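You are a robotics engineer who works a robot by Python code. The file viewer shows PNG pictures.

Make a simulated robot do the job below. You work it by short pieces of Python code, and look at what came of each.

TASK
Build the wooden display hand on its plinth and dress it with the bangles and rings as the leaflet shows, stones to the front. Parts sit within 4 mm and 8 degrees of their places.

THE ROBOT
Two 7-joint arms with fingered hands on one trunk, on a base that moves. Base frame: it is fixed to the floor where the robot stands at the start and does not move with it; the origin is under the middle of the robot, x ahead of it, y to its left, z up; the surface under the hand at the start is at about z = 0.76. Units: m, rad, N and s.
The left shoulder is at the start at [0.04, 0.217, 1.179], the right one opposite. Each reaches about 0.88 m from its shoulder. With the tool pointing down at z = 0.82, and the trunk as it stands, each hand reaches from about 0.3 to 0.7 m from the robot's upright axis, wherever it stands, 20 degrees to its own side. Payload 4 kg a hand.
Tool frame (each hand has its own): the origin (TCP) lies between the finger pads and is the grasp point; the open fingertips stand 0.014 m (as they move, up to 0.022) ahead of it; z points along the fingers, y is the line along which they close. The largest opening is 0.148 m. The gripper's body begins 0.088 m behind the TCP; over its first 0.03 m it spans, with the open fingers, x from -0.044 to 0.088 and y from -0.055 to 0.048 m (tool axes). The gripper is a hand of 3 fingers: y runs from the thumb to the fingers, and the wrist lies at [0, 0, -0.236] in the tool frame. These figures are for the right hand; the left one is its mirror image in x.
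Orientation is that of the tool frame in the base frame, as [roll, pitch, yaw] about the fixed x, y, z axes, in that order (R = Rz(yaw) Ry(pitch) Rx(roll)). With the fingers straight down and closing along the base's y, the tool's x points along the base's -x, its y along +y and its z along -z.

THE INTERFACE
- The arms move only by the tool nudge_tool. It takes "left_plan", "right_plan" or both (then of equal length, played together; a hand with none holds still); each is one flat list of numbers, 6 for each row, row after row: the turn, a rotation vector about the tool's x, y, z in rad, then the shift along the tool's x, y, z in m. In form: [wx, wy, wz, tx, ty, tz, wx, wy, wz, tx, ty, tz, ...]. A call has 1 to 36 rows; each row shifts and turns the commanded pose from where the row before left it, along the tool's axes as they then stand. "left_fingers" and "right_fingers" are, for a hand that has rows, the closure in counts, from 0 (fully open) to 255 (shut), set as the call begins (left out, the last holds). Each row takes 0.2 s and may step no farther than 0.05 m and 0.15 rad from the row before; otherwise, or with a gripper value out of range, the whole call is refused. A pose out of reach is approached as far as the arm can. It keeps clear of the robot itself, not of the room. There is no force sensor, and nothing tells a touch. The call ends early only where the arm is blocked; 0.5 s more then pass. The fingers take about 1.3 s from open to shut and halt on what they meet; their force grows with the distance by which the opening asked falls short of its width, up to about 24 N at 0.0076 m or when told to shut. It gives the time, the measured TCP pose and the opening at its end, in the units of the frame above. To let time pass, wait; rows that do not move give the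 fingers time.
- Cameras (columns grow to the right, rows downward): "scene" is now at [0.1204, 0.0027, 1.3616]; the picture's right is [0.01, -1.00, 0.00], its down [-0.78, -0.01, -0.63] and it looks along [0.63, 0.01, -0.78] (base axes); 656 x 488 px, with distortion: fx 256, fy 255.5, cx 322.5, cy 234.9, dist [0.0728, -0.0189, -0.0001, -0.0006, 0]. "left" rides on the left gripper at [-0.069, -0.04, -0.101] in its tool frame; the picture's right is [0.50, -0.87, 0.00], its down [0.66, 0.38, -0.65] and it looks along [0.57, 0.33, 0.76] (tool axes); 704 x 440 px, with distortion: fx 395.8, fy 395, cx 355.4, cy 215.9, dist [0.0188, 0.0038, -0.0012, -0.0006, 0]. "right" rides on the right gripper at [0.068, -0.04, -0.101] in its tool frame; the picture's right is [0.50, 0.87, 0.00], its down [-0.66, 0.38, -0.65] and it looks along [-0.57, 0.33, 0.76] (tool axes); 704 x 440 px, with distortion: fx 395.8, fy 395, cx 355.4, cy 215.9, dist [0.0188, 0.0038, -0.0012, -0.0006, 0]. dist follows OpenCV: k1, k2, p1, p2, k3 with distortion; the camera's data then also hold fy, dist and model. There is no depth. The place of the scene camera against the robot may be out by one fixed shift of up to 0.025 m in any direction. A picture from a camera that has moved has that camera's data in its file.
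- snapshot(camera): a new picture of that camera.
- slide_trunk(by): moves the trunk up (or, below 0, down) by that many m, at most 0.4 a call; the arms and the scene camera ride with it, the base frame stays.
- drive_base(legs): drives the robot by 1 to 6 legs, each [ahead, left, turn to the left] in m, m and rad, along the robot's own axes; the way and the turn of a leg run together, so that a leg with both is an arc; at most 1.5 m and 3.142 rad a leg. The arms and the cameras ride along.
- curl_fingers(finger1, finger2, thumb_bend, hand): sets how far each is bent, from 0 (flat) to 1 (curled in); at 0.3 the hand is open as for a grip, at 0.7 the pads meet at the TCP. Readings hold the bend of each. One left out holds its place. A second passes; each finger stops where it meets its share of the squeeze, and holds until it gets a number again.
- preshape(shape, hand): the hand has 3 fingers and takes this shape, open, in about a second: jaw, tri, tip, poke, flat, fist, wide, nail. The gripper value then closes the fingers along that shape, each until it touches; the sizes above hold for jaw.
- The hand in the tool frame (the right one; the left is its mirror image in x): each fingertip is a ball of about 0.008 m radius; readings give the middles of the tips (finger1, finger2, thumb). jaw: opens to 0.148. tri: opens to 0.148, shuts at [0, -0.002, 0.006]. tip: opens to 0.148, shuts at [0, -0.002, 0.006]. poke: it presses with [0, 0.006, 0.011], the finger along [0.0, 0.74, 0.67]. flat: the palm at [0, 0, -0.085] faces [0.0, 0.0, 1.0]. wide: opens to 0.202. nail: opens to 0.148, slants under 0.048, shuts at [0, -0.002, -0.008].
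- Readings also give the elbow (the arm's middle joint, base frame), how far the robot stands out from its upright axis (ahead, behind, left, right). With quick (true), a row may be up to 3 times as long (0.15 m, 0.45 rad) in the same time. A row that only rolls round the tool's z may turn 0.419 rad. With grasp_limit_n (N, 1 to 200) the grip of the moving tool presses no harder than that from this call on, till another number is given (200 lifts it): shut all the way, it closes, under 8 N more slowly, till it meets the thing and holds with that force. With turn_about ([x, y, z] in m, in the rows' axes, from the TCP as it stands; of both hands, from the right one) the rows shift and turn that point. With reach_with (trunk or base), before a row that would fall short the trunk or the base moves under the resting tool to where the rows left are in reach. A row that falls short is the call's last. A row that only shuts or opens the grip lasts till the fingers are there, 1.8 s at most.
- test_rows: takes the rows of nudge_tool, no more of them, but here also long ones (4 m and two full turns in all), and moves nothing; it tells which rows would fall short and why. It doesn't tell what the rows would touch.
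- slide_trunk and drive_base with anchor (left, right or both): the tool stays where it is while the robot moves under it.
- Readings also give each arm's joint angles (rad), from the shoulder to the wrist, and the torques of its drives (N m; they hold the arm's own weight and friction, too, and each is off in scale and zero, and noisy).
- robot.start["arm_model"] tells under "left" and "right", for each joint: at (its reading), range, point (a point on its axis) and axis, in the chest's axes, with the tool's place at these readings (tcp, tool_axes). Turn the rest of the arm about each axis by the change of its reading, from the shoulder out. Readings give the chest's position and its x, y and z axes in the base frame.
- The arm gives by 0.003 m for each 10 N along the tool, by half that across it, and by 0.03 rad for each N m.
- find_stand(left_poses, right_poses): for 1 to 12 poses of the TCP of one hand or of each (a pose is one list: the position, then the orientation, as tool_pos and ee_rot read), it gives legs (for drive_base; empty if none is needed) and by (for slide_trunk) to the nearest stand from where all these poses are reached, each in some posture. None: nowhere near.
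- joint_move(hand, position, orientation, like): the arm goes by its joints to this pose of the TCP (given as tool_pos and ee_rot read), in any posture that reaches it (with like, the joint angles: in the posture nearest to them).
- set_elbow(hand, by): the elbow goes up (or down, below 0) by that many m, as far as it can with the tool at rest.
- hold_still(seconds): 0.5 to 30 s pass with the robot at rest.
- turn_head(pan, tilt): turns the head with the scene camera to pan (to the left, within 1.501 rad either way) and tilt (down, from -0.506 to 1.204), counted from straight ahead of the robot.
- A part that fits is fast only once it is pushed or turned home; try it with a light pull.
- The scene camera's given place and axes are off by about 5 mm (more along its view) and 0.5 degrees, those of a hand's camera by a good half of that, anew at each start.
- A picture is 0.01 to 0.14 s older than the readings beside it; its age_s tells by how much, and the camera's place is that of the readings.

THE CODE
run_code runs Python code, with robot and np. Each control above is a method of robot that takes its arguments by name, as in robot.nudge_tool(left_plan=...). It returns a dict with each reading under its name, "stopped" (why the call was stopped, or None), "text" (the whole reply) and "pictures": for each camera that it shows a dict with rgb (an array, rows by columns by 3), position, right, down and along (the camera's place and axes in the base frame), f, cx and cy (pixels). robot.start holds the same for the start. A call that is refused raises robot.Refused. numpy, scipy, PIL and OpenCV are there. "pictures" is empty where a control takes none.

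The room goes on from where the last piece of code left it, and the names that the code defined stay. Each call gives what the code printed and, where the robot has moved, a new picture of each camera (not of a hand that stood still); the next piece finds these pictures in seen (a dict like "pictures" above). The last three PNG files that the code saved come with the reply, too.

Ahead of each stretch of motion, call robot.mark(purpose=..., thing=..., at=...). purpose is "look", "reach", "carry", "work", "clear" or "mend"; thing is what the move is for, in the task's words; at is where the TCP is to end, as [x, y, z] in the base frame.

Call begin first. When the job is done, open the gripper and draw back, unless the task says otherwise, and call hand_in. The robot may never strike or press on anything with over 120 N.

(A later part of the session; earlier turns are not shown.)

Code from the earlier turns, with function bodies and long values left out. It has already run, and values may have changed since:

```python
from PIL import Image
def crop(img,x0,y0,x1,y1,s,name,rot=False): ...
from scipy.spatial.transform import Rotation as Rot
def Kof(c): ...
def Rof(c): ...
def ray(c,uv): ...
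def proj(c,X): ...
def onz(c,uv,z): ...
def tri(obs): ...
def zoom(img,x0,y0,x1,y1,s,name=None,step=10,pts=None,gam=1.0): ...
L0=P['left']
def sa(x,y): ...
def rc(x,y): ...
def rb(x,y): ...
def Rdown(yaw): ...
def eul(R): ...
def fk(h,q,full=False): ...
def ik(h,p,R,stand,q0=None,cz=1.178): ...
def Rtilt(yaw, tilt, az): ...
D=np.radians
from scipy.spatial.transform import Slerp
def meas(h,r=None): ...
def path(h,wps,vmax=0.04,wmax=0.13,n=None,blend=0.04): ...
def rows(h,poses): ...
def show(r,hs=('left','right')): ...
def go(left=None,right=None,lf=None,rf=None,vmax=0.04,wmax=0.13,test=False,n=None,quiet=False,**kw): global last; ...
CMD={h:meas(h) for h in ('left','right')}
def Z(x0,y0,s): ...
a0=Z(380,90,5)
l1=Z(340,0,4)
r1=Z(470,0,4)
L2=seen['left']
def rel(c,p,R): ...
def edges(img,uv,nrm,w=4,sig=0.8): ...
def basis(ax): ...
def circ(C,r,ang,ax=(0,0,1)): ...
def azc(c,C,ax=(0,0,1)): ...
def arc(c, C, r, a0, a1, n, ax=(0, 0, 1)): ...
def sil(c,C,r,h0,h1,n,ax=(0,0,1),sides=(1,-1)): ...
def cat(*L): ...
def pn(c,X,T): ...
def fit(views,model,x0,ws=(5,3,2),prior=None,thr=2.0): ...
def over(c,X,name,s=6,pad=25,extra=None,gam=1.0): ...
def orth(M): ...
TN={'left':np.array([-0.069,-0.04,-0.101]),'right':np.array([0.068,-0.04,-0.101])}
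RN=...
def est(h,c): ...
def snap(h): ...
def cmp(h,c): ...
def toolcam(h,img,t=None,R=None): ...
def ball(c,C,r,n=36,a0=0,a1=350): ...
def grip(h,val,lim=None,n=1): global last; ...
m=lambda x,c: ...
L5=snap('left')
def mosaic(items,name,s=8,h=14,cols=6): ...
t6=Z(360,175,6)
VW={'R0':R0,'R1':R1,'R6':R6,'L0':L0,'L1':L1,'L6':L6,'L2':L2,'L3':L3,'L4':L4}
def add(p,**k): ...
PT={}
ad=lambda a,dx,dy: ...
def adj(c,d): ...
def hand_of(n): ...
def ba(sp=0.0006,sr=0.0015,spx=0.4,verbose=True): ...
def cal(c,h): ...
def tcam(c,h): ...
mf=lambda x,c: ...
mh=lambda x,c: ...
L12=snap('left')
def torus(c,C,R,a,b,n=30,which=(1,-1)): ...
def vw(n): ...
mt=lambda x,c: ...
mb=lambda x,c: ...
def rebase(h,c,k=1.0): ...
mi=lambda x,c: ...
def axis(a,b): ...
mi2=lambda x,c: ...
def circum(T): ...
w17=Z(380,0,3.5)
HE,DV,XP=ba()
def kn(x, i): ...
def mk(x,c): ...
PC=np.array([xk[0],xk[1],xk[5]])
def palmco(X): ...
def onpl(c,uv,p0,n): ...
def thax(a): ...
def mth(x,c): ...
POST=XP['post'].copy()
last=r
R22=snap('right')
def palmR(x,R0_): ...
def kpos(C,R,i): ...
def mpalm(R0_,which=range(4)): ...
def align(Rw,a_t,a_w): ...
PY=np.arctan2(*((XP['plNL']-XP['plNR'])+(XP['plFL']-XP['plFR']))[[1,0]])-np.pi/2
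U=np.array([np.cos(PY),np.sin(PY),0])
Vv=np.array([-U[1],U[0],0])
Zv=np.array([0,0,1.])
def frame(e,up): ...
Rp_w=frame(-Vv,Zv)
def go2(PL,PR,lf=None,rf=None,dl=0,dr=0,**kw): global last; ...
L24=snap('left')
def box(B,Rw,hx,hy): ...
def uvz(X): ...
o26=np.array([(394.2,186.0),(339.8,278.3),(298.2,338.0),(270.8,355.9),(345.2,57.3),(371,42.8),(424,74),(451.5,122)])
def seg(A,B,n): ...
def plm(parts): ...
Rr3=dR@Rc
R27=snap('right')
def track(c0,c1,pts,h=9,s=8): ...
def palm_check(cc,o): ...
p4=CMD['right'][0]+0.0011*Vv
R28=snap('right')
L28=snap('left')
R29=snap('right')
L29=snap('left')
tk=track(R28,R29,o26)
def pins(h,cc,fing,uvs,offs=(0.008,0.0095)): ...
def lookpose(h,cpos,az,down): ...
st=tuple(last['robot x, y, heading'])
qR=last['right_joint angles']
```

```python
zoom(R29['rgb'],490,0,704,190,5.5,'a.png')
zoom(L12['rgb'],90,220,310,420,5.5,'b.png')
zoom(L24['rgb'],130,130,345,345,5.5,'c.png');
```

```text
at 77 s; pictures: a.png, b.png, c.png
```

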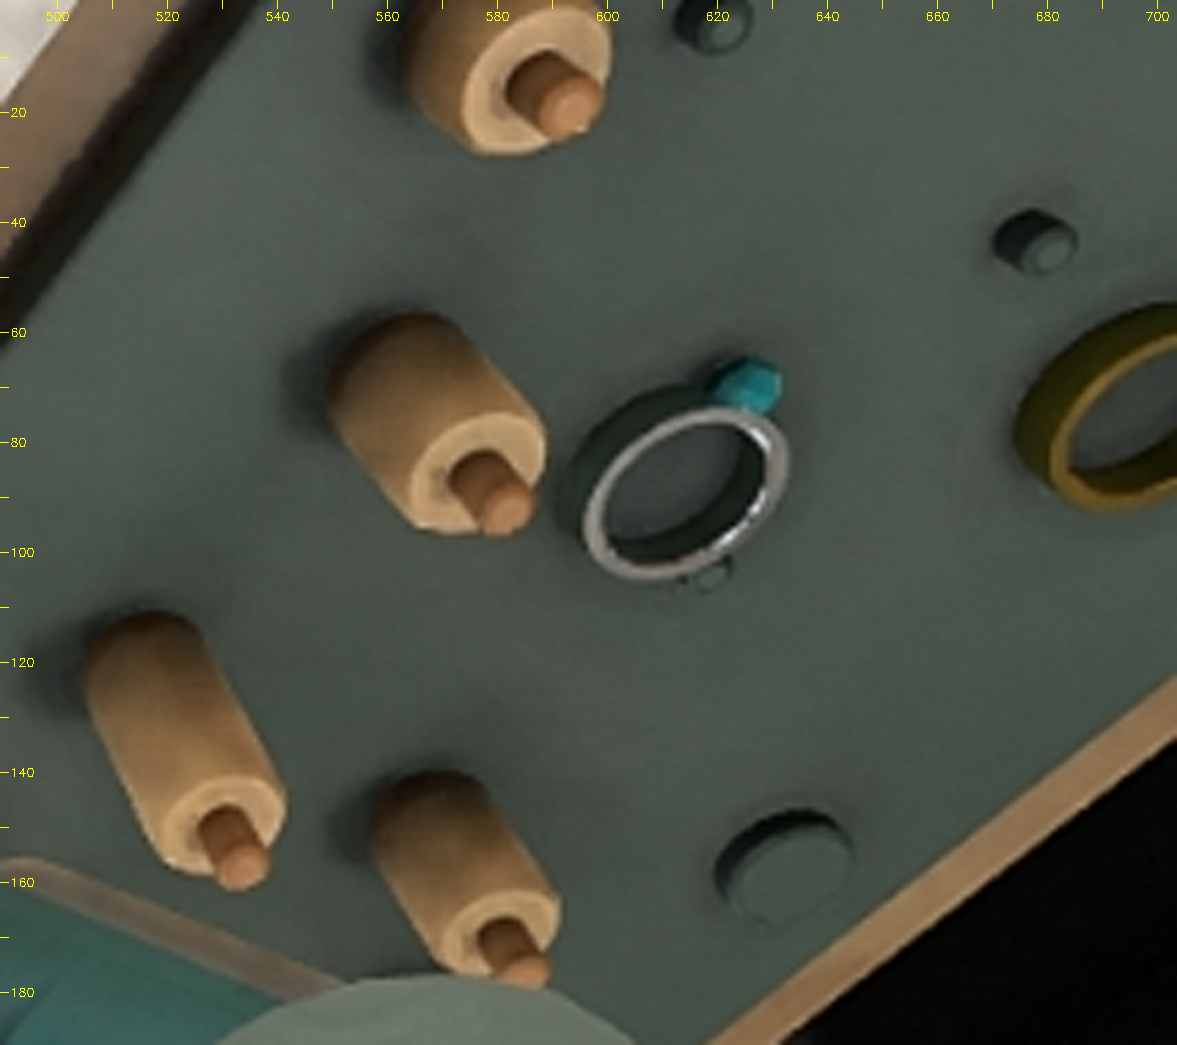

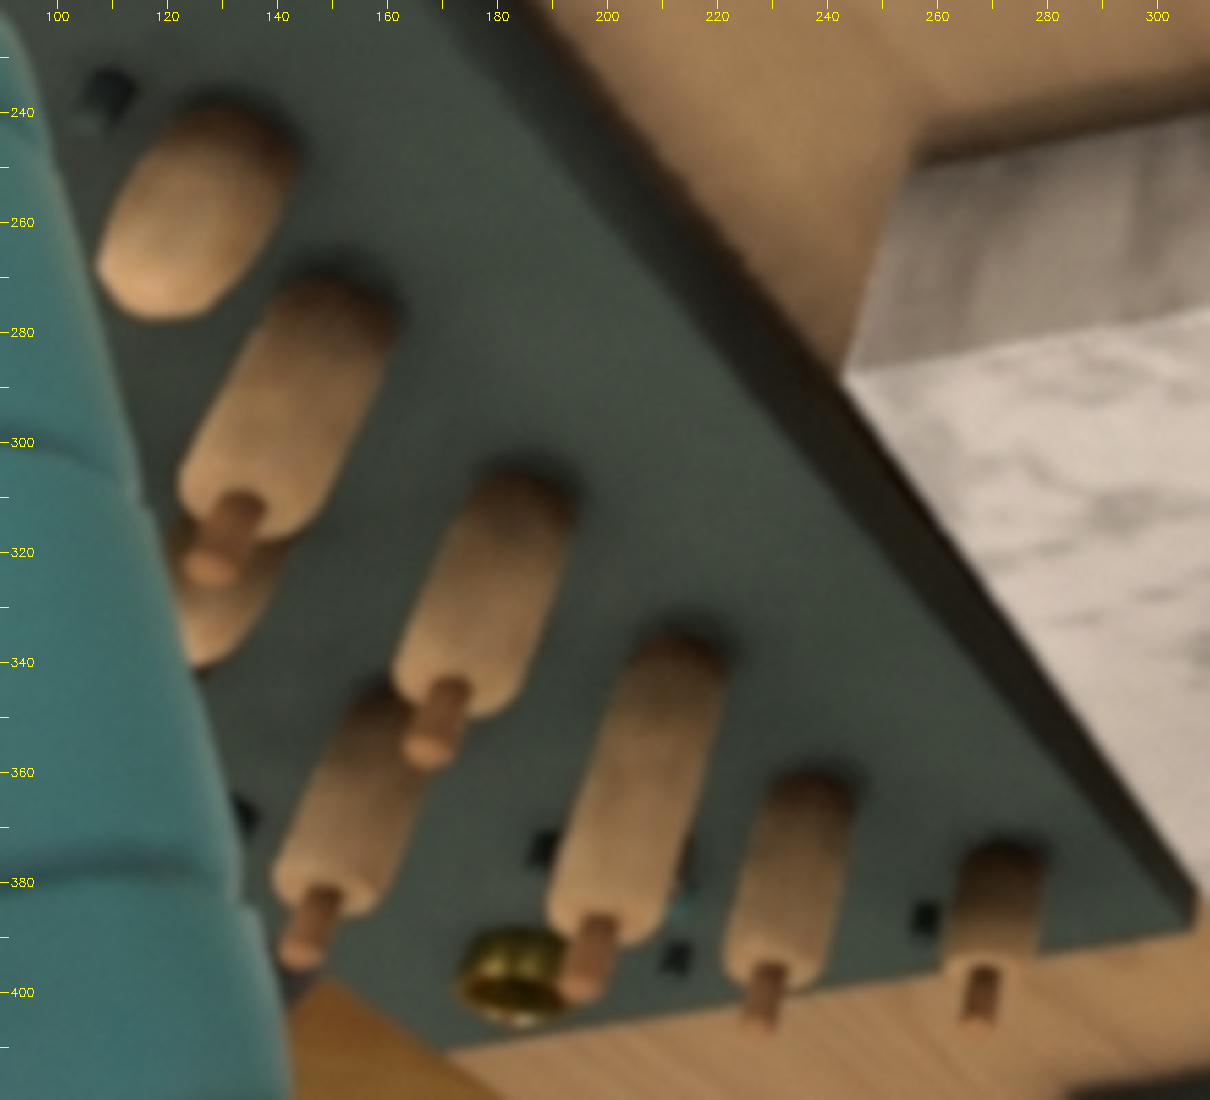

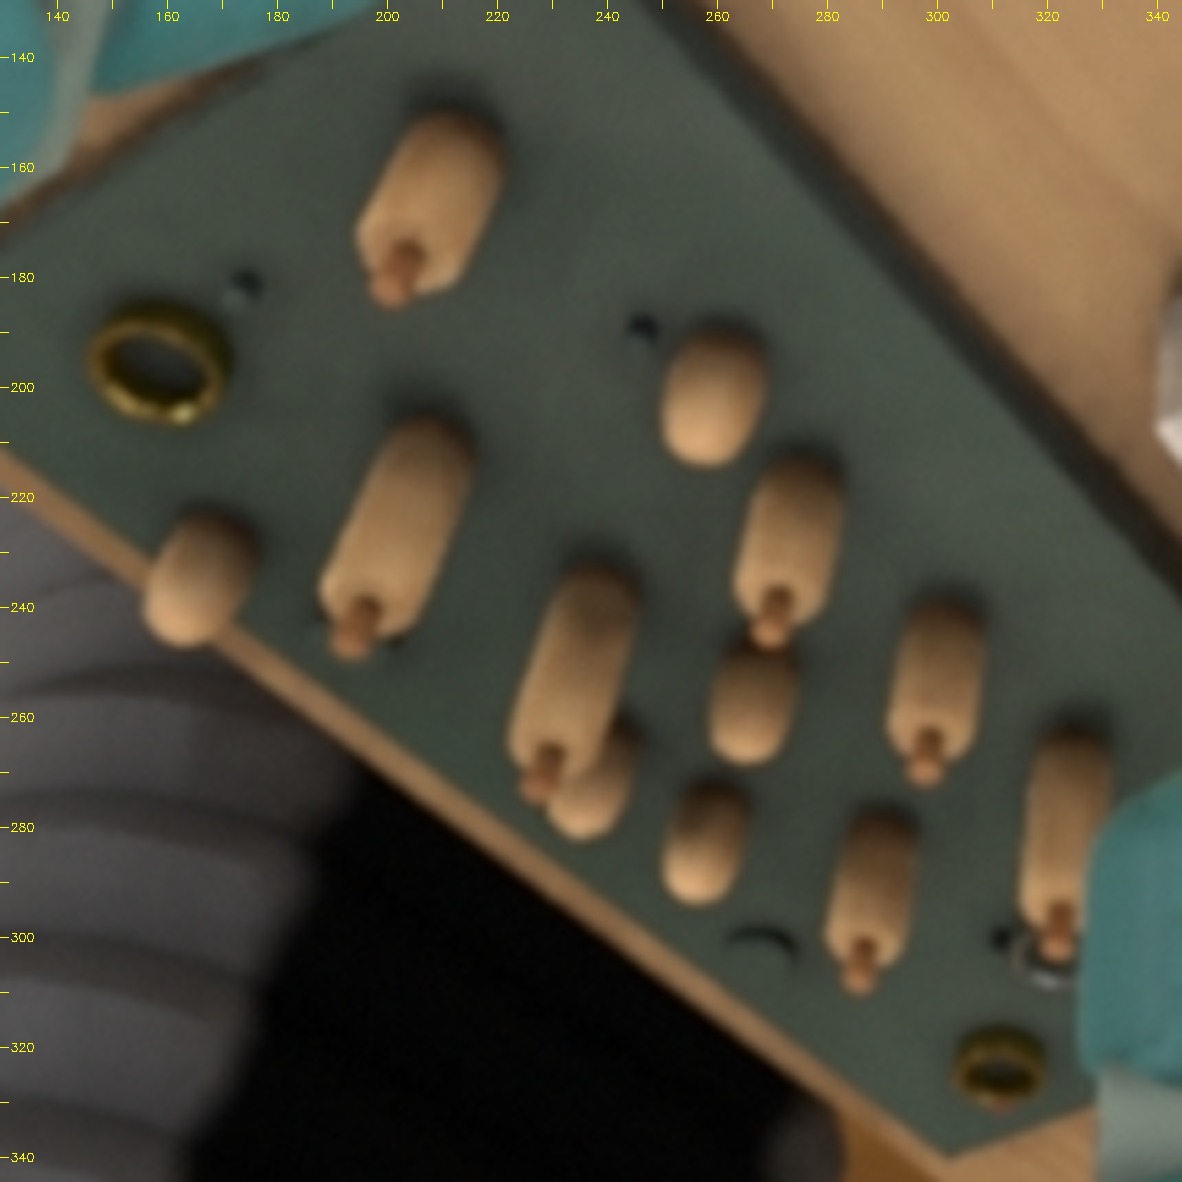

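```python
z29=Z(490,0,5.5); z12=Z(90,220,5.5); z24=Z(130,130,5.5)
VW.update(R29=R29,L24=L24)
add('S',R29=z29(575,113),L12=z12(979,1026)); add('M1',R29=z29(510,515),L12=z12(761,1031)); add('L1',R29=z29(244,868),L12=z12(579,995),L24=z24(1057,950)); add('M5',R29=z29(528,973),L12=z12(297,959),L24=z24(859,985))
add('M2',L12=z12(427,759),L24=z24(925,777)); add('M3',L12=z12(210,575),L24=z24(769,638)); add('M4',L24=z24(390,295)); add('L3',L24=z24(349,649)); add('L2',L24=z24(538,794))
add('silver',R29=z29(686,495)); add('gold',L24=z24(159,373)); add('red',L24=z24(1000,1081)); add('trayNR',L24=z24(947,1160))
add('plFL',R29=(225.5,96.5))
for k in ('stA','stB','stD','plNLb','plNRb'): PT.pop(k,None)
HE,DV,XP=ba()
TRZ=np.mean([XP[k][2] for k in ('trayFL','trayFR','trayNL','trayNR')]);print('tray z',TRZ,'post',XP['post'])
def mph(x,c): # x,y,top z,radius,bottom z, peg length
    C=np.array([x[0],x[1],x[2]])
    return cat(sil(c,C,x[3],-0.003,-0.012,3),arc(c,C,x[3]-0.0003,110,150,3),arc(c,C,x[3]-0.0003,-150,-110,3),arc(c,C,0.003,-60,60,5),arc(c,[x[0],x[1],x[4]],x[3],-60,60,7),arc(c,C+[0,0,x[5]],0.0021,140,220,3),sil(c,C,0.003,0.003,0.006,2))
PARTS={}
for k in ('S','M1','L1','M5','M2','M3','M4','L2','L3'):
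    vs=[vw(v) for v in PT[k]]
    x,e,tg=fit(vs,mph,[*XP[k][:2],XP[k][2]-0.009,0.008,TRZ,0.009],ws=(2,1.5)); print(k,x,e,'len',x[2]-TRZ); PARTS[k]=x[:3]
def mtip(x,c): return cat(sil(c,[x[0],x[1],TRZ],0.008,0.003,0.009,3),ball(c,[x[0],x[1],x[2]-0.006],0.006,9,30,150),arc(c,[x[0],x[1],TRZ],0.008,-60,60,7))
TIPO={'T1':[('R0',a0(660,785)),('L1',l1(325,697)),('L24',z24(702,430))],'T2':[('R0',a0(643,575)),('L1',l1(595,620)),('L24',z24(745,730)),('R6',t6(507,830))],
'T3':[('R0',a0(790,472)),('L1',l1(694,692)),('L24',z24(580,808)),('R6',t6(713,818))],'T4':[('R0',a0(697,427)),('L1',l1(762,614)),('L24',z24(695,873)),('R6',t6(695,734))],
'T5':[('R0',a0(1063,571)),('L1',l1(548,893)),('L24',z24(183,610)),('R6',t6(787,1019))]}
for k,o in TIPO.items():
    X,e=tri([(vw(v),uv) for v,uv in o]); x,e2,tg=fit([vw(v) for v,_ in o],mtip,X+[0,0,0.006],ws=(2,1.5)); print(k,X,x,e2,'len',x[2]-TRZ); PARTS[k]=x
mr=lambda x,c: cat(arc(c,x[:3],x[3],90,270,12),arc(c,x[:3],x[4],-90,90,12),arc(c,[x[0],x[1],TRZ],x[3],-60,60,7))
for k in ('gold','silver','red'):
    x,e,tg=fit([vw(v) for v in PT[k]],mr,[*XP[k],0.0115,0.0095],ws=(1.5,1.2)); print(k,x,e,'h',x[2]-TRZ); PARTS[k]=x[:3]
print('stones',tri([(vw('R0'),a0(378,71)),(vw('R6'),t6(779,236)),(vw('R1'),r1(400,49))]),tri([(vw('R0'),a0(305,301)),(vw('R6'),t6(494,381)),(vw('R29'),z29(747,384)),(vw('R17'),w17(848,351))]))
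```

```text
cost 83.14484064780243 HE mm/mrad [ 1.9507  0.9474 -0.83    0.2797  2.77    3.8862] [-0.881  -3.928  -0.0121  0.915  -0.873  -1.4143] sd [0.5928 1.1202 1.2377 1.4012 1.5797 1.4476 0.4543 1.1637 1.2218 1.3299 1.3073 1.4493]
R0 [ 0.7 -0.1 -0.4  1.2  0.5  1.6] rms 0.3 worst plFL 1.0
R1 [ 0.2  0.1  0.4 -0.6 -0.   0.1] rms 0.12 worst plFR 0.3
R6 [ 0.1 -0.2  0.2  1.8  0.6  0.4] rms 0.28 worst post 0.9
L0 [ 0.4  0.1  0.  -0.3  0.9  0.5] rms 0.11 worst disc3 0.2
L1 [ 0.8  0.4 -0.3 -0.   0.5  0.5] rms 0.41 worst trayFL 1.5
L6 [-0.8  0.5 -0.1 -0.7 -2.2 -0.5] rms 0.29 worst plNR 0.5
L2 [ 0.2 -0.3 -0.1  0.4  0.3  0.1] rms 0.06 worst fore 0.1
L3 [ 0.   0.5 -0.  -0.4  0.   0. ] rms 0.05 worst fore 0.1
L4 [-0.2 -0.4  0.   0.2 -0.2  0. ] rms 0.04 worst fore 0.0
L12 [ 0.3  0.1  0.4 -0.4  1.8 -0.2] rms 0.32 worst S 0.9
R17 [-0.3 -0.2  0.2 -1.1 -0.6 -1.1] rms 0.25 worst L2 0.5
R20 [ 0.3 -0.4  0.1  0.4  0.5 -0.2] rms 0.12 worst pLit 0.2
L20 [-0.6 -0.2  0.2  0.1 -0.8  0.2] rms 0.1 worst post 0.1
R29 [-1.5  0.5 -0.5 -1.3 -1.2 -0.9] rms 0.35 worst M1 0.9
L24 [ 0.  -0.6 -0.1  1.1 -0.1 -0.2] rms 0.24 worst gold 0.5
tray z 0.7709588183743046 post [0.6375 0.1364 0.9123]
S [0.5197 0.0823 0.7919 0.0072 0.7724 0.01  ] 0.24092559576721412 len 0.020979833653403834
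M1 [0.5036 0.1159 0.8017 0.0076 0.773  0.0101] 0.2521984266132771 len 0.030695942437087176
L1 [0.5094 0.1588 0.8137 0.0076 0.7681 0.01  ] 0.28901390235046975 len 0.04278607984603311
M5 [0.4598 0.1657 0.8018 0.0076 0.7732 0.0099] 0.28776315516607726 len 0.030803593005021668
M2 [0.5155 0.2016 0.8018 0.0077 0.7686 0.01  ] 0.32113370274259634 len 0.030798018002076044
M3 [0.5216 0.2443 0.8019 0.0077 0.7732 0.0099] 0.270302300799775 len 0.030896559159565462
M4 [0.5335 0.3295 0.8022 0.0076 0.773  0.0093] 0.2909071911751876 len 0.03128314407897126
L2 [0.4719 0.2512 0.814  0.0077 0.7731 0.0099] 0.23584510044470855 len 0.043059255621724635
L3 [0.4778 0.294  0.8139 0.0078 0.7725 0.01  ] 0.29459641649457374 len 0.04294727739658699
T1 [0.533  0.2734 0.7913] [0.5332 0.2733 0.7975] 0.3231301229365469 len 0.026529788746003313
T2 [0.4806 0.218  0.7911] [0.4807 0.2183 0.7973] 0.2817826056393034 len 0.026301149067123553
T3 [0.4394 0.2246 0.7917] [0.4395 0.2245 0.7974] 0.2793120824265025 len 0.026398736000709078
T4 [0.4407 0.1961 0.7915] [0.4408 0.1961 0.7973] 0.3046513929739935 len 0.0263494031649939
T5 [0.4283 0.3059 0.7915] [0.4283 0.3059 0.7973] 0.24386872525995248 len 0.026375126460795872
gold [0.4605 0.3372 0.778  0.011  0.0083] 0.41724683694766707 h 0.006999972613232486
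silver [0.4653 0.1155 0.7797 0.0109 0.0087] 0.28431679278048794 h 0.008761496879627573
red [0.4219 0.0903 0.7805 0.0105 0.0087] 0.23563277591763712 h 0.00953665802030379
stones (array([0.4137, 0.0818, 0.7759]), [[-0.1, 0.2], [-0.0, 0.0], [-0.0, -0.3]]) (array([0.4658, 0.1029, 0.7762]), [[-0.2, -0.1], [-0.3, -0.2], [0.1, 0.9], [0.0, -0.0]])
at 77 s; pictures: none, as the robot has not moved
```

```python
TRZ=0.7718; RP=0.0077
LEN={'L':0.042,'M':0.030,'S':0.020,'T':0.0257}
def cyl_dist(X,B,a,r,h):
    d=X-B; t=d@a; rad=np.linalg.norm(d-t[:,None]*a,axis=1)
    dr=rad-r; dz=np.maximum(-t,t-h)
    return np.where((dr<0)&(dz<0),np.maximum(dr,dz),np.hypot(np.maximum(dr,0),np.maximum(dz,0)))
def finger_pts(rho):
    xs=[0.008,0.015,0.027,0.045,0.082]
    tip=np.array([rho,np.interp(rho,xs,[0.005,0.005,0.006,0.006,0.006])])
    dp=np.array([np.interp(rho,xs,[0.028,0.033,0.041,0.0545,0.080]),np.interp(rho,xs,[-0.009,-0.010,-0.011,-0.013,-0.016])])
    mp=np.array([np.interp(rho,xs,[0.045,0.049,0.0565,0.064,0.066]),np.interp(rho,xs,[-0.038,-0.0395,-0.0425,-0.0465,-0.048])])
    s0=tip+(dp-tip)*0.10+[0.001,0.0015]
    P2=np.vstack([np.linspace(s0,dp,8),np.linspace(dp,mp,6)[1:]])
    return np.vstack([np.c_[P2[:,0]*np.cos(a),P2[:,0]*np.sin(a),P2[:,1]] for a in D([30,150,270])])
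def clear(p,R,obs,rhos):
    X=np.vstack([finger_pts(r_) for r_ in rhos])@R.T+p
    d=[(cyl_dist(X,*o[1:]).min()-0.0098,o[0]) for o in obs]
    return min(d) if d else (1,'')
TRAY=dict(PARTS)
def tray_obs(excl):
    o=[]
    for k,x in TRAY.items():
        if k==excl: continue
        B=np.array([x[0],x[1],TRZ])
        if k in('gold','silver','red'): o.append((k,B,Zv,0.011,0.008))
        elif k[0]=='T': o+= [(k,B,Zv,RP,0.018),(k,B,Zv,0.005,0.0257)]
        else: o+=[(k,B,Zv,RP,LEN[k[0]]),(k+'peg',B,Zv,0.003,LEN[k[0]]+0.01)]
    o+=[('plinth',np.r_[(POST-0.05*U+s_*Vv)[:2],0.758],Zv,0.01,0.036) for s_ in np.arange(-0.07,0.071,0.01)]
    return o
GD={'L':0.008,'M':0.007,'S':0.005,'T':0.012}  # fingertip centre below the part's top
def tcpz(k): return TRZ+LEN[k[0]]-GD[k[0]]+0.005
for k in PARTS:
    if k in('gold','silver','red'): continue
    p=np.r_[PARTS[k][:2],tcpz(k)]; ob=tray_obs(k)
    print(k,[ (y,round(clear(p,Rdown(D(y)),ob,(0.015,0.021))[0]*1e3)) for y in range(-70,51,10)])
```

```text
S [(-70, 4), (-60, -1), (-50, -7), (-40, -12), (-30, -13), (-20, -8), (-10, -2), (0, 4), (10, 9), (20, 13), (30, 13), (40, 9), (50, 4)]
M1 [(-70, -11), (-60, -9), (-50, -4), (-40, 3), (-30, 9), (-20, 9), (-10, 5), (0, 2), (10, -2), (20, -6), (30, -6), (40, -7), (50, -11)]
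L1 [(-70, -1), (-60, 0), (-50, 4), (-40, 7), (-30, 6), (-20, 1), (-10, -1), (0, 0), (10, 4), (20, 4), (30, 5), (40, 1), (50, -1)]
M5 [(-70, 7), (-60, 3), (-50, -3), (-40, -6), (-30, -6), (-20, -5), (-10, -2), (0, 2), (10, 6), (20, 10), (30, 10), (40, 10), (50, 7)]
M2 [(-70, -7), (-60, -4), (-50, -1), (-40, 4), (-30, -1), (-20, -7), (-10, -11), (0, -9), (10, -4), (20, -1), (30, 1), (40, -3), (50, -7)]
M3 [(-70, -7), (-60, -3), (-50, 0), (-40, 4), (-30, 1), (-20, -3), (-10, -7), (0, -4), (10, -3), (20, -6), (30, -8), (40, -9), (50, -7)]
M4 [(-70, 10), (-60, 8), (-50, 9), (-40, 12), (-30, 18), (-20, 14), (-10, 10), (0, 9), (10, 11), (20, 14), (30, 19), (40, 15), (50, 10)]
L2 [(-70, -6), (-60, -5), (-50, -1), (-40, 4), (-30, 5), (-20, 7), (-10, 4), (0, 1), (10, 0), (20, 0), (30, 1), (40, -4), (50, -6)]
L3 [(-70, 19), (-60, 17), (-50, 12), (-40, 6), (-30, 1), (-20, -4), (-10, -6), (0, -5), (10, -1), (20, 4), (30, 9), (40, 15), (50, 19)]
T1 [(-70, 2), (-60, 0), (-50, -3), (-40, -8), (-30, -13), (-20, -17), (-10, -11), (0, -6), (10, -3), (20, 0), (30, 6), (40, 5), (50, 2)]
T2 [(-70, -8), (-60, -13), (-50, -14), (-40, -14), (-30, -9), (-20, -3), (-10, -3), (0, -7), (10, -5), (20, -8), (30, -6), (40, -2), (50, -8)]
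T3 [(-70, 3), (-60, 0), (-50, -5), (-40, -8), (-30, -6), (-20, -7), (-10, -11), (0, -13), (10, -16), (20, -10), (30, -4), (40, 0), (50, 3)]
T4 [(-70, -11), (-60, -13), (-50, -12), (-40, -9), (-30, -4), (-20, 0), (-10, -3), (0, -5), (10, -4), (20, -10), (30, -15), (40, -12), (50, -11)]
T5 [(-70, 5), (-60, -2), (-50, -8), (-40, -9), (-30, -4), (-20, 3), (-10, 5), (0, 3), (10, 2), (20, 2), (30, 3), (40, 6), (50, 5)]
at 77 s; pictures: none, as the robot has not moved
```

```python
robot.mark(purpose='clear',thing='palm of the display hand',at=[0.50,-0.085,1.0])
r=grip('right',135)
R30=snap('right');L30=snap('left')
rebase('right',R30,0.7); rebase('left',L30,0.7)
az=PY+D(242); cp=POST+0.385*np.array([np.cos(az),np.sin(az),0]); cp[2]=1.04
pO,RO=lookpose('right',cp,az+np.pi+D(-13),D(14))
pr,Rr=CMD['right']
def sl(Ra,Rb,t): return Slerp([0,1],Rot.from_matrix([Ra,Rb]))(t).as_matrix()
WR=[(pr+[0,0,0.085],Rr,0.015),([0.58,0.03,1.035],sl(Rr,RO,0.35),0.05),(pO,RO)]
k='L2'; yw=-20
pk=np.r_[PARTS[k][:2],tcpz(k)]
WL=[([0.56,0.33,0.95],Rdown(D(25)),0.06),(pk+[0,0,0.045],Rdown(D(yw)))]
go(left=WL,right=WR,test=True,vmax=0.03)
robot.mark(purpose='reach',thing='long finger segment for the index finger',at=pk.tolist())
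r=go(left=WL,right=WR,lf=213,vmax=0.03)
R31=snap('right');L31=snap('left');cmp('right',R31);cmp('left',L31)
Image.fromarray(R30['rgb']).save('a.png')
```

```text
right [0.6287 0.1377 0.9442] err mm [-0.3  1.5  0. ] deg [0.06 0.17 0.01] w 0.0691 q [1.627, 0.079, -1.663, 1.318, -2.059, 1.74, 0.787]
t 78.0 stopped None chest [0.0924, 0.1509, 1.1819]
[[0.0362, 0.0203, 0.006], [-0.0364, 0.0221, 0.0059], [-0.0004, -0.0435, 0.006]] [0.52, 0.51, 0.51]
16 every row is in reach
left fingertips at the last pose, as now bent (base frame): [[0.527, 0.26, 0.85], [0.437, 0.292, 0.85], [0.453, 0.197, 0.85]]
right fingertips at the last pose, as now bent (base frame): [[0.462, -0.068, 0.984], [0.524, -0.063, 1.02], [0.508, -0.126, 0.983]]
left [0.4714 0.2497 0.8566] err mm [-0.5 -1.5  0.8] deg [0.12 0.08 0.2 ] w 0.0253 q [1.529, 0.641, -1.848, 2.222, -2.271, 1.618, -0.681]
right [ 0.4949 -0.0882  1.0019] err mm [ 1. -0. -1.] deg [ 0.01  0.2  -0.02] w 0.0694 q [1.244, 1.124, -1.107, 2.398, -2.243, 1.466, 2.154]
t 82.6 stopped None chest [0.0911, 0.1488, 1.1812]
right cam-tool [ 0.4942 -0.0886  1.0027] vs cmd mm [ 0.3 -0.4 -0.2] deg [-0.    0.24  0.  ]
left cam-tool [0.4717 0.2499 0.8554] vs cmd mm [-0.2 -1.3 -0.4] deg [0.19 0.11 0.13]
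at 83 s; pictures: scene, right, left, a.png
```

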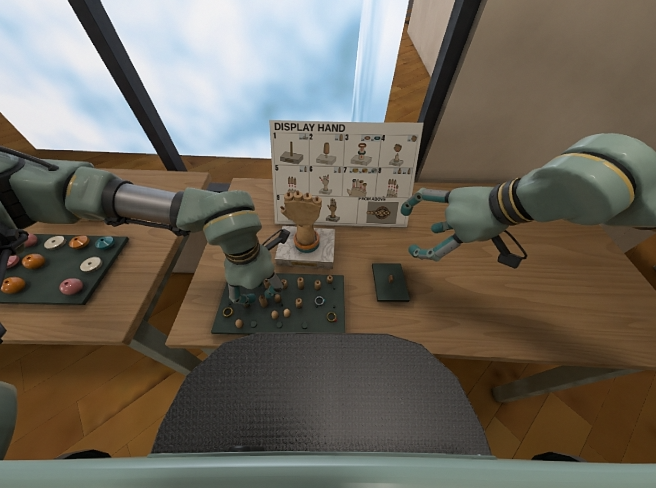

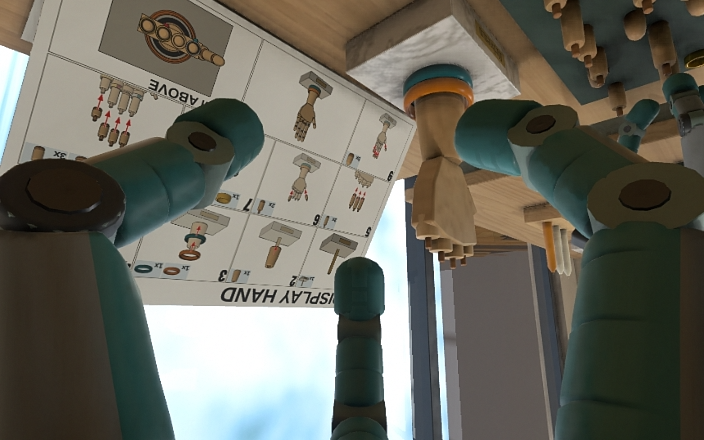

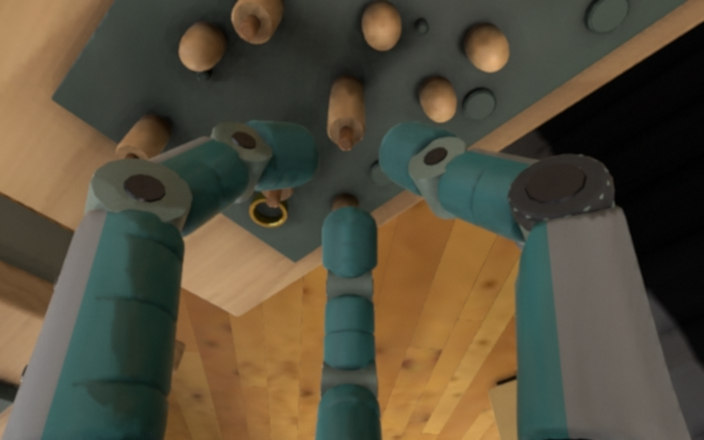

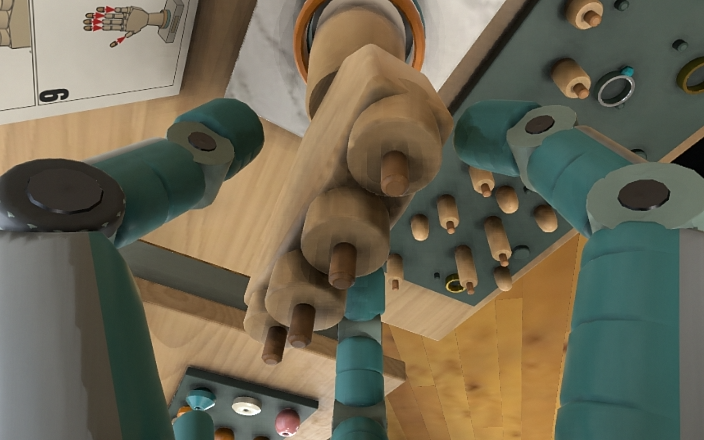

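```python
pr_=PC # old place on the stand
HC=np.r_[POST[:2],0.9808]
def hand_pegs(C,R): return np.array([kpos(C,R,i)+R[:,2]*0.0095 for i in range(4)])
def mkn(x,c,which=range(4),Rb=None):
    R=palmR(x,Rp_w if Rb is None else Rb);a=R[:,2];L=[]
    for i in which:
        K=kpos(x[:3],R,i); L+=[sil(c,K,0.003,0.002,0.007,3,a),arc(c,K+a*0.01,0.002,150,210,2,a)]
    return cat(*L)
c=cal(R31,'right'); X=mkn(np.r_[HC,0,0,0],c)[0]
ia=zoom(c['rgb'],405,215,490,285,14,None,pts=[(proj(c,X),(255,0,255))],gam=0.7); Image.fromarray(ia[::-1,::-1]).save('a.png')
c=cal(L31,'left')
def mpart(C,c,ln,ax=(0,0,1),bottom=True,side=(0.002,0.010),peg=True):
    a=basis(ax)[2]; C=np.array(C)
    L=[sil(c,C,RP,-side[0],-side[1],3,a),arc(c,C,RP-0.0002,105,140,3,a),arc(c,C,RP-0.0002,-140,-105,3,a)]
    if peg: L+=[arc(c,C,0.003,-60,60,5,a),arc(c,C+a*0.0099,0.0021,150,210,3,a),sil(c,C,0.003,0.003,0.007,3,a)]
    if bottom: L+=[arc(c,C-a*ln,RP-0.0003,-50,50,5,a)]
    return cat(*L)
x,e,tg=fit([c],lambda x,c:mpart([x[0],x[1],PARTS['L2'][2]],c,0.042,bottom=False,side=(0.002,0.03)),PARTS['L2'][:2],ws=(6,3,2)); print(x,PARTS['L2'],e)
over(c,mpart([x[0],x[1],PARTS['L2'][2]],c,0.042,side=(0.002,0.03))[0],'b.png',s=8)
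for kk in ('T1','T2','T3','T4'):
    y,e,tg=fit([c],lambda x,c:mtip([x[0],x[1],PARTS[kk][2]],c),PARTS[kk][:2],ws=(6,3,2)); print(kk,(y-PARTS[kk][:2])*1e3,e)
print(last['left_fingertips'])
```

```text
[0.4727 0.2504] [0.4719 0.2512 0.814 ] 0.5426547150090275
T1 [ 0.8909 -0.4929] 0.3491603798567039
T2 [ 0.5276 -0.8044] 0.2510285254270911
T3 [ 0.3949 -0.6509] 0.4296358934421357
T4 [ 0.1864 -1.2513] 0.3741467289629236
[[-0.0175, 0.0102, 0.0049], [0.017, 0.0099, 0.0063], [0.0, -0.0202, 0.0058]]
at 83 s; pictures: a.png, b.png
```

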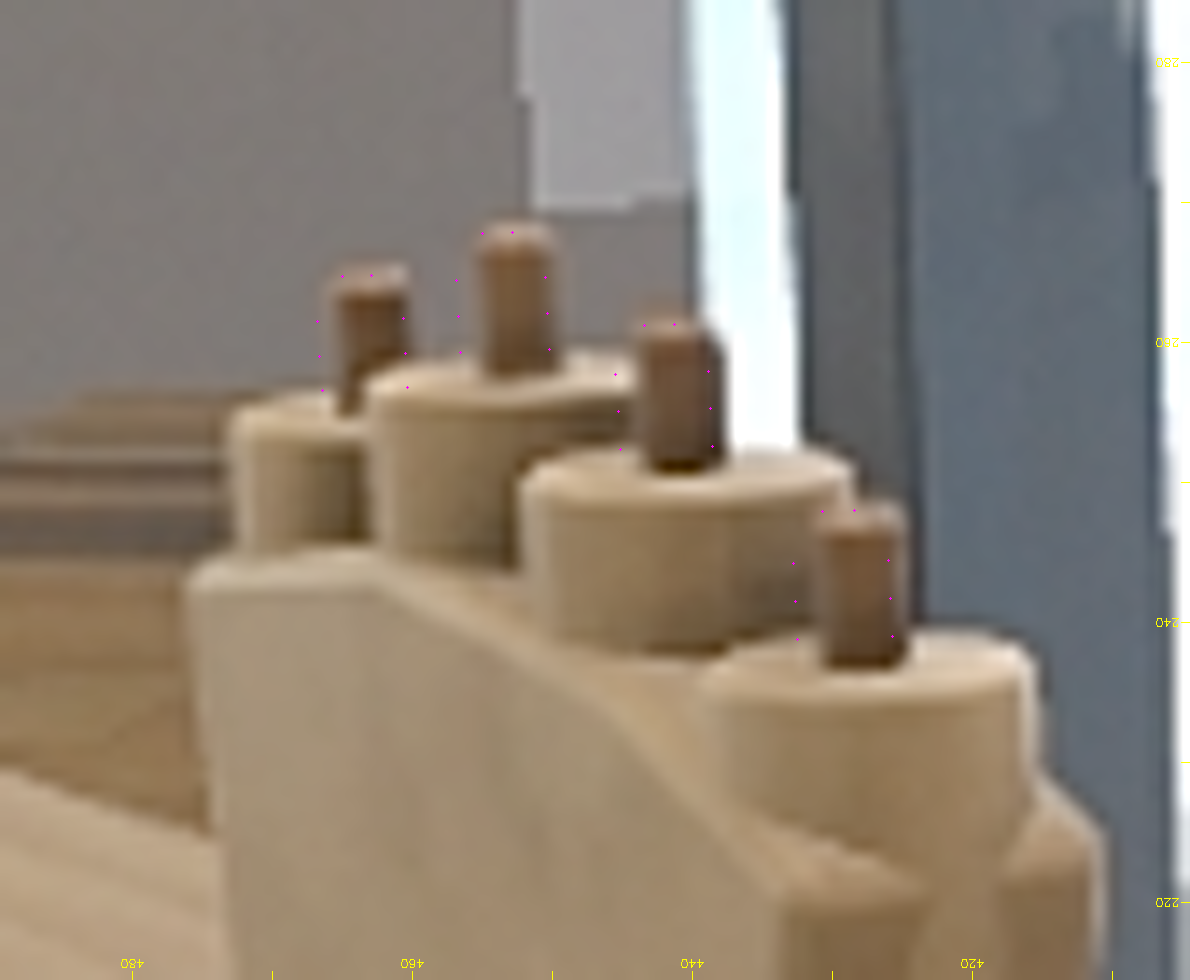

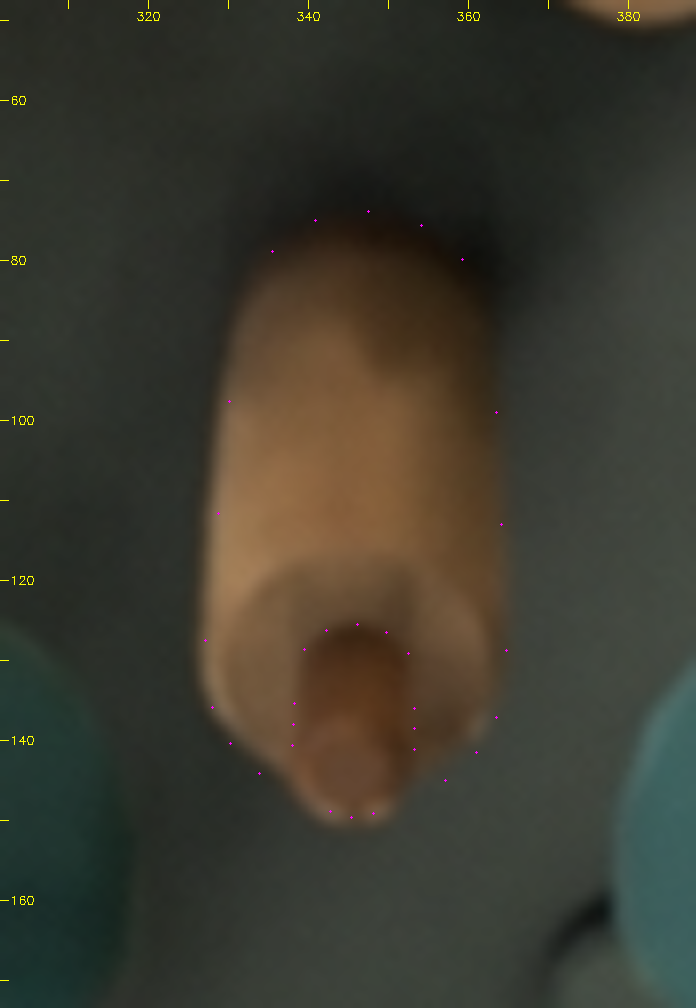

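```python
def mpart(C,c,ln,ax=(0,0,1),bottom=True,side=(0.002,0.010),peg=True):
    a=basis(ax)[2]; C=np.array(C)
    L=[arc(c,C,0.0068,-60,60,5,a)]
    if side: L+=[sil(c,C,0.0078,-side[0],-side[1],3,a)]
    if peg: L+=[arc(c,C,0.003,-60,60,5,a),arc(c,C+a*0.0099,0.0021,150,210,3,a),sil(c,C,0.003,0.003,0.007,3,a)]
    if bottom: L+=[arc(c,C-a*(ln-0.001),0.0078,-50,50,5,a)]
    return cat(*L)
rebase('left',L31,0.8); rebase('right',R31,1.0)
Rk=Rdown(D(yw)); pk=np.r_[0.4724,0.2504,tcpz('L2')]
r=go(left=[(pk+[0,0,0.03],Rk,0.01),(pk,Rk)],vmax=0.015)
L32=snap('left');cmp('left',L32)
tc=tcam(L32,'left'); UP=(0,0,-1)
x,e,tg=fit([tc],lambda x,c:mpart([x[0],x[1],x[2]],c,0.042,UP,bottom=False,side=(0.002,0.03)),[0,0,-0.003],ws=(8,4,2)); print(x,e)
over(tc,mpart(x,tc,0.042,UP,side=(0.002,0.03))[0],'a.png',s=7,pad=40);
```

```text
left [0.4735 0.2488 0.8126] err mm [ 1.1 -1.6  1.8] deg [0.12 0.08 0.2 ] w 0.0253 q [1.438, 0.627, -1.892, 2.164, -2.353, 1.559, -0.67]
t 83.9 stopped None chest [0.091, 0.1487, 1.1812]
left cam-tool [0.4709 0.2509 0.8111] vs cmd mm [-1.5  0.5  0.3] deg [0.1  0.08 0.07]
[-0.0002 -0.0003 -0.004 ] 0.42273004945945103
at 84 s; pictures: scene, left, a.png
```

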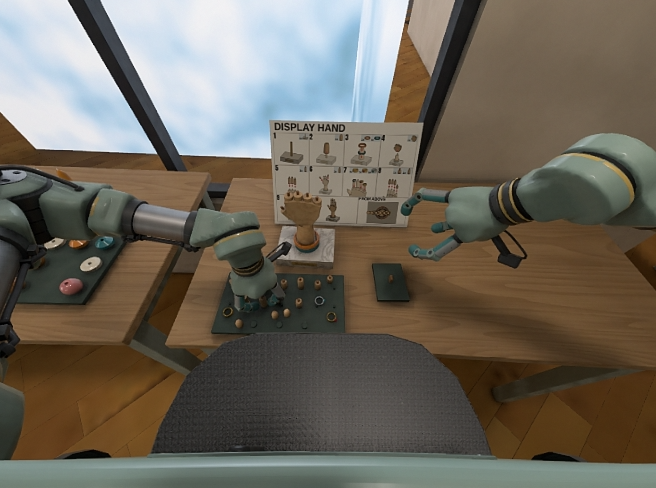

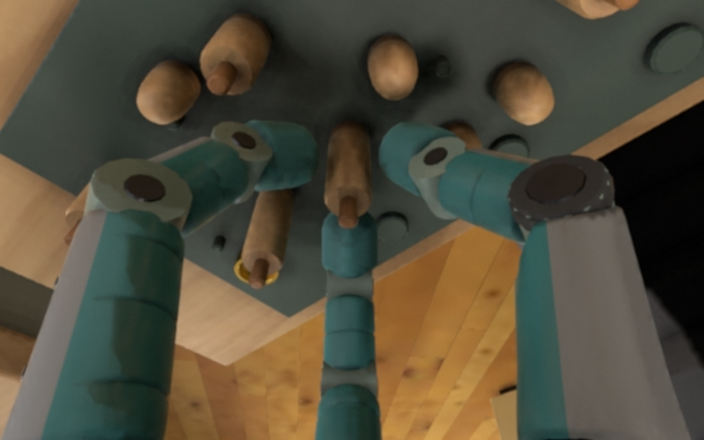

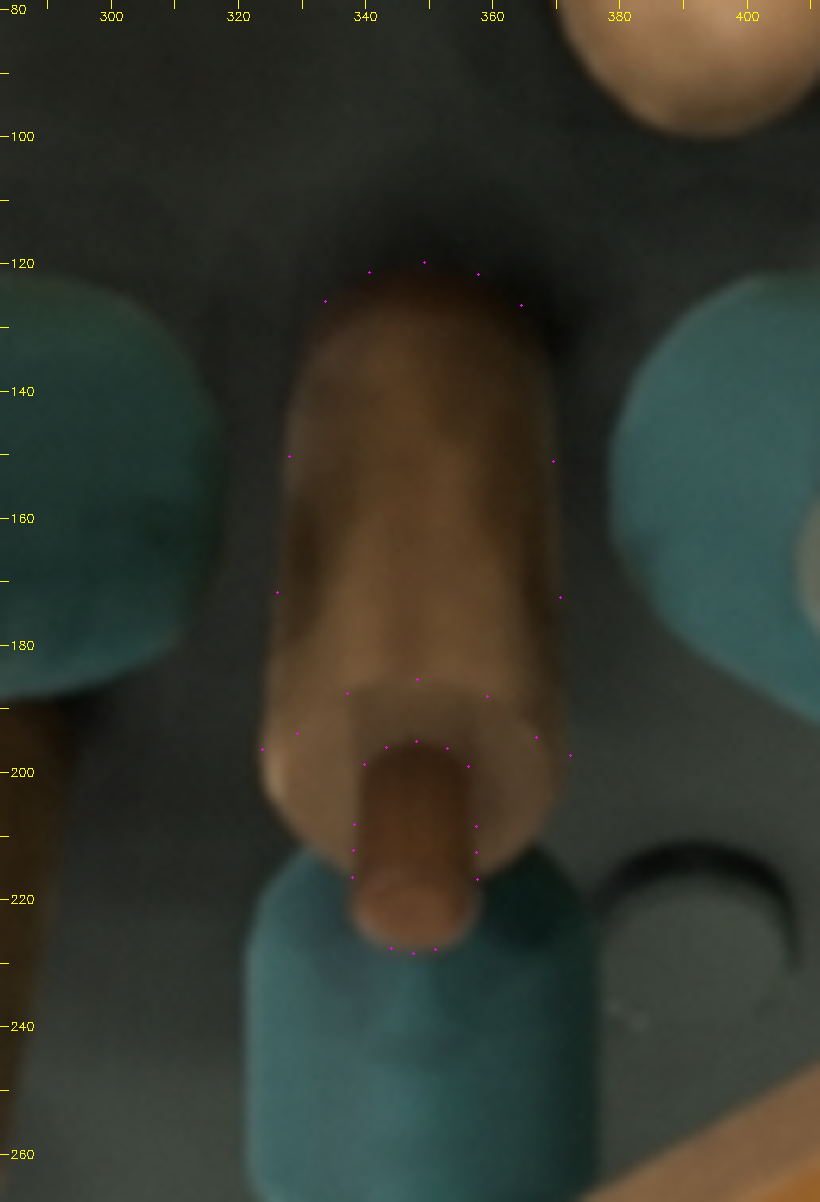

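```python
r=grip('left',255,7)
L33=snap('left')
robot.mark(purpose='carry',thing='long finger segment for the index finger',at=[0.644,0.169,1.015])
r=go(left=[(CMD['left'][0]+[0,0,0.05],Rk)],vmax=0.015)
L34=snap('left'); print(r['left_fingertips'])
def mhand(x,c,ln,**k): # top centre xyz, bottom centre xy (tool frame)
    a=np.array([x[0]-x[3],x[1]-x[4],-ln]); return mpart(x[:3],c,ln,a,**k)
for cc,nm in ((L33,'a.png'),(L34,'b.png')):
    tc=tcam(cc,'left'); y,e,tg=fit([tc],lambda x,c:mhand(x,c,0.042,side=(0.001,0.003)),np.r_[x,x[:2]],ws=(6,3,2),prior=lambda y:[(y[2]+0.004)/0.002]); print(y,e)
    over(tc,mhand(y,tc,0.042,side=(0.001,0.003))[0],nm,s=7,pad=30);
```

```text
left [0.4745 0.2494 0.8118] err mm [ 2.1 -1.   1. ] deg [0.05 0.04 0.26] w 0.0118 q [1.438, 0.628, -1.892, 2.161, -2.351, 1.557, -0.672]
t 85.2 stopped None chest [0.091, 0.1487, 1.1812]
[[-0.0118, 0.007, 0.005], [0.0117, 0.0076, 0.0062], [-0.0001, -0.0123, 0.0054]] [0.67, 0.67, 0.67]
left [0.4734 0.2493 0.8619] err mm [ 1.  -1.1  1.1] deg [0.07 0.1  0.08] w 0.0118 q [1.538, 0.642, -1.843, 2.218, -2.258, 1.621, -0.693]
t 86.8 stopped None chest [0.0909, 0.1487, 1.1812]
[[-0.0118, 0.007, 0.005], [0.0117, 0.0076, 0.0062], [-0.0001, -0.0123, 0.0054]]
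[-0.0003  0.0009 -0.0046  0.001  -0.0002] 0.2660234703713672
[-0.0004  0.0004 -0.0049  0.0003  0.    ] 0.41664221394759116
at 87 s; pictures: scene, left, a.png, b.png
```

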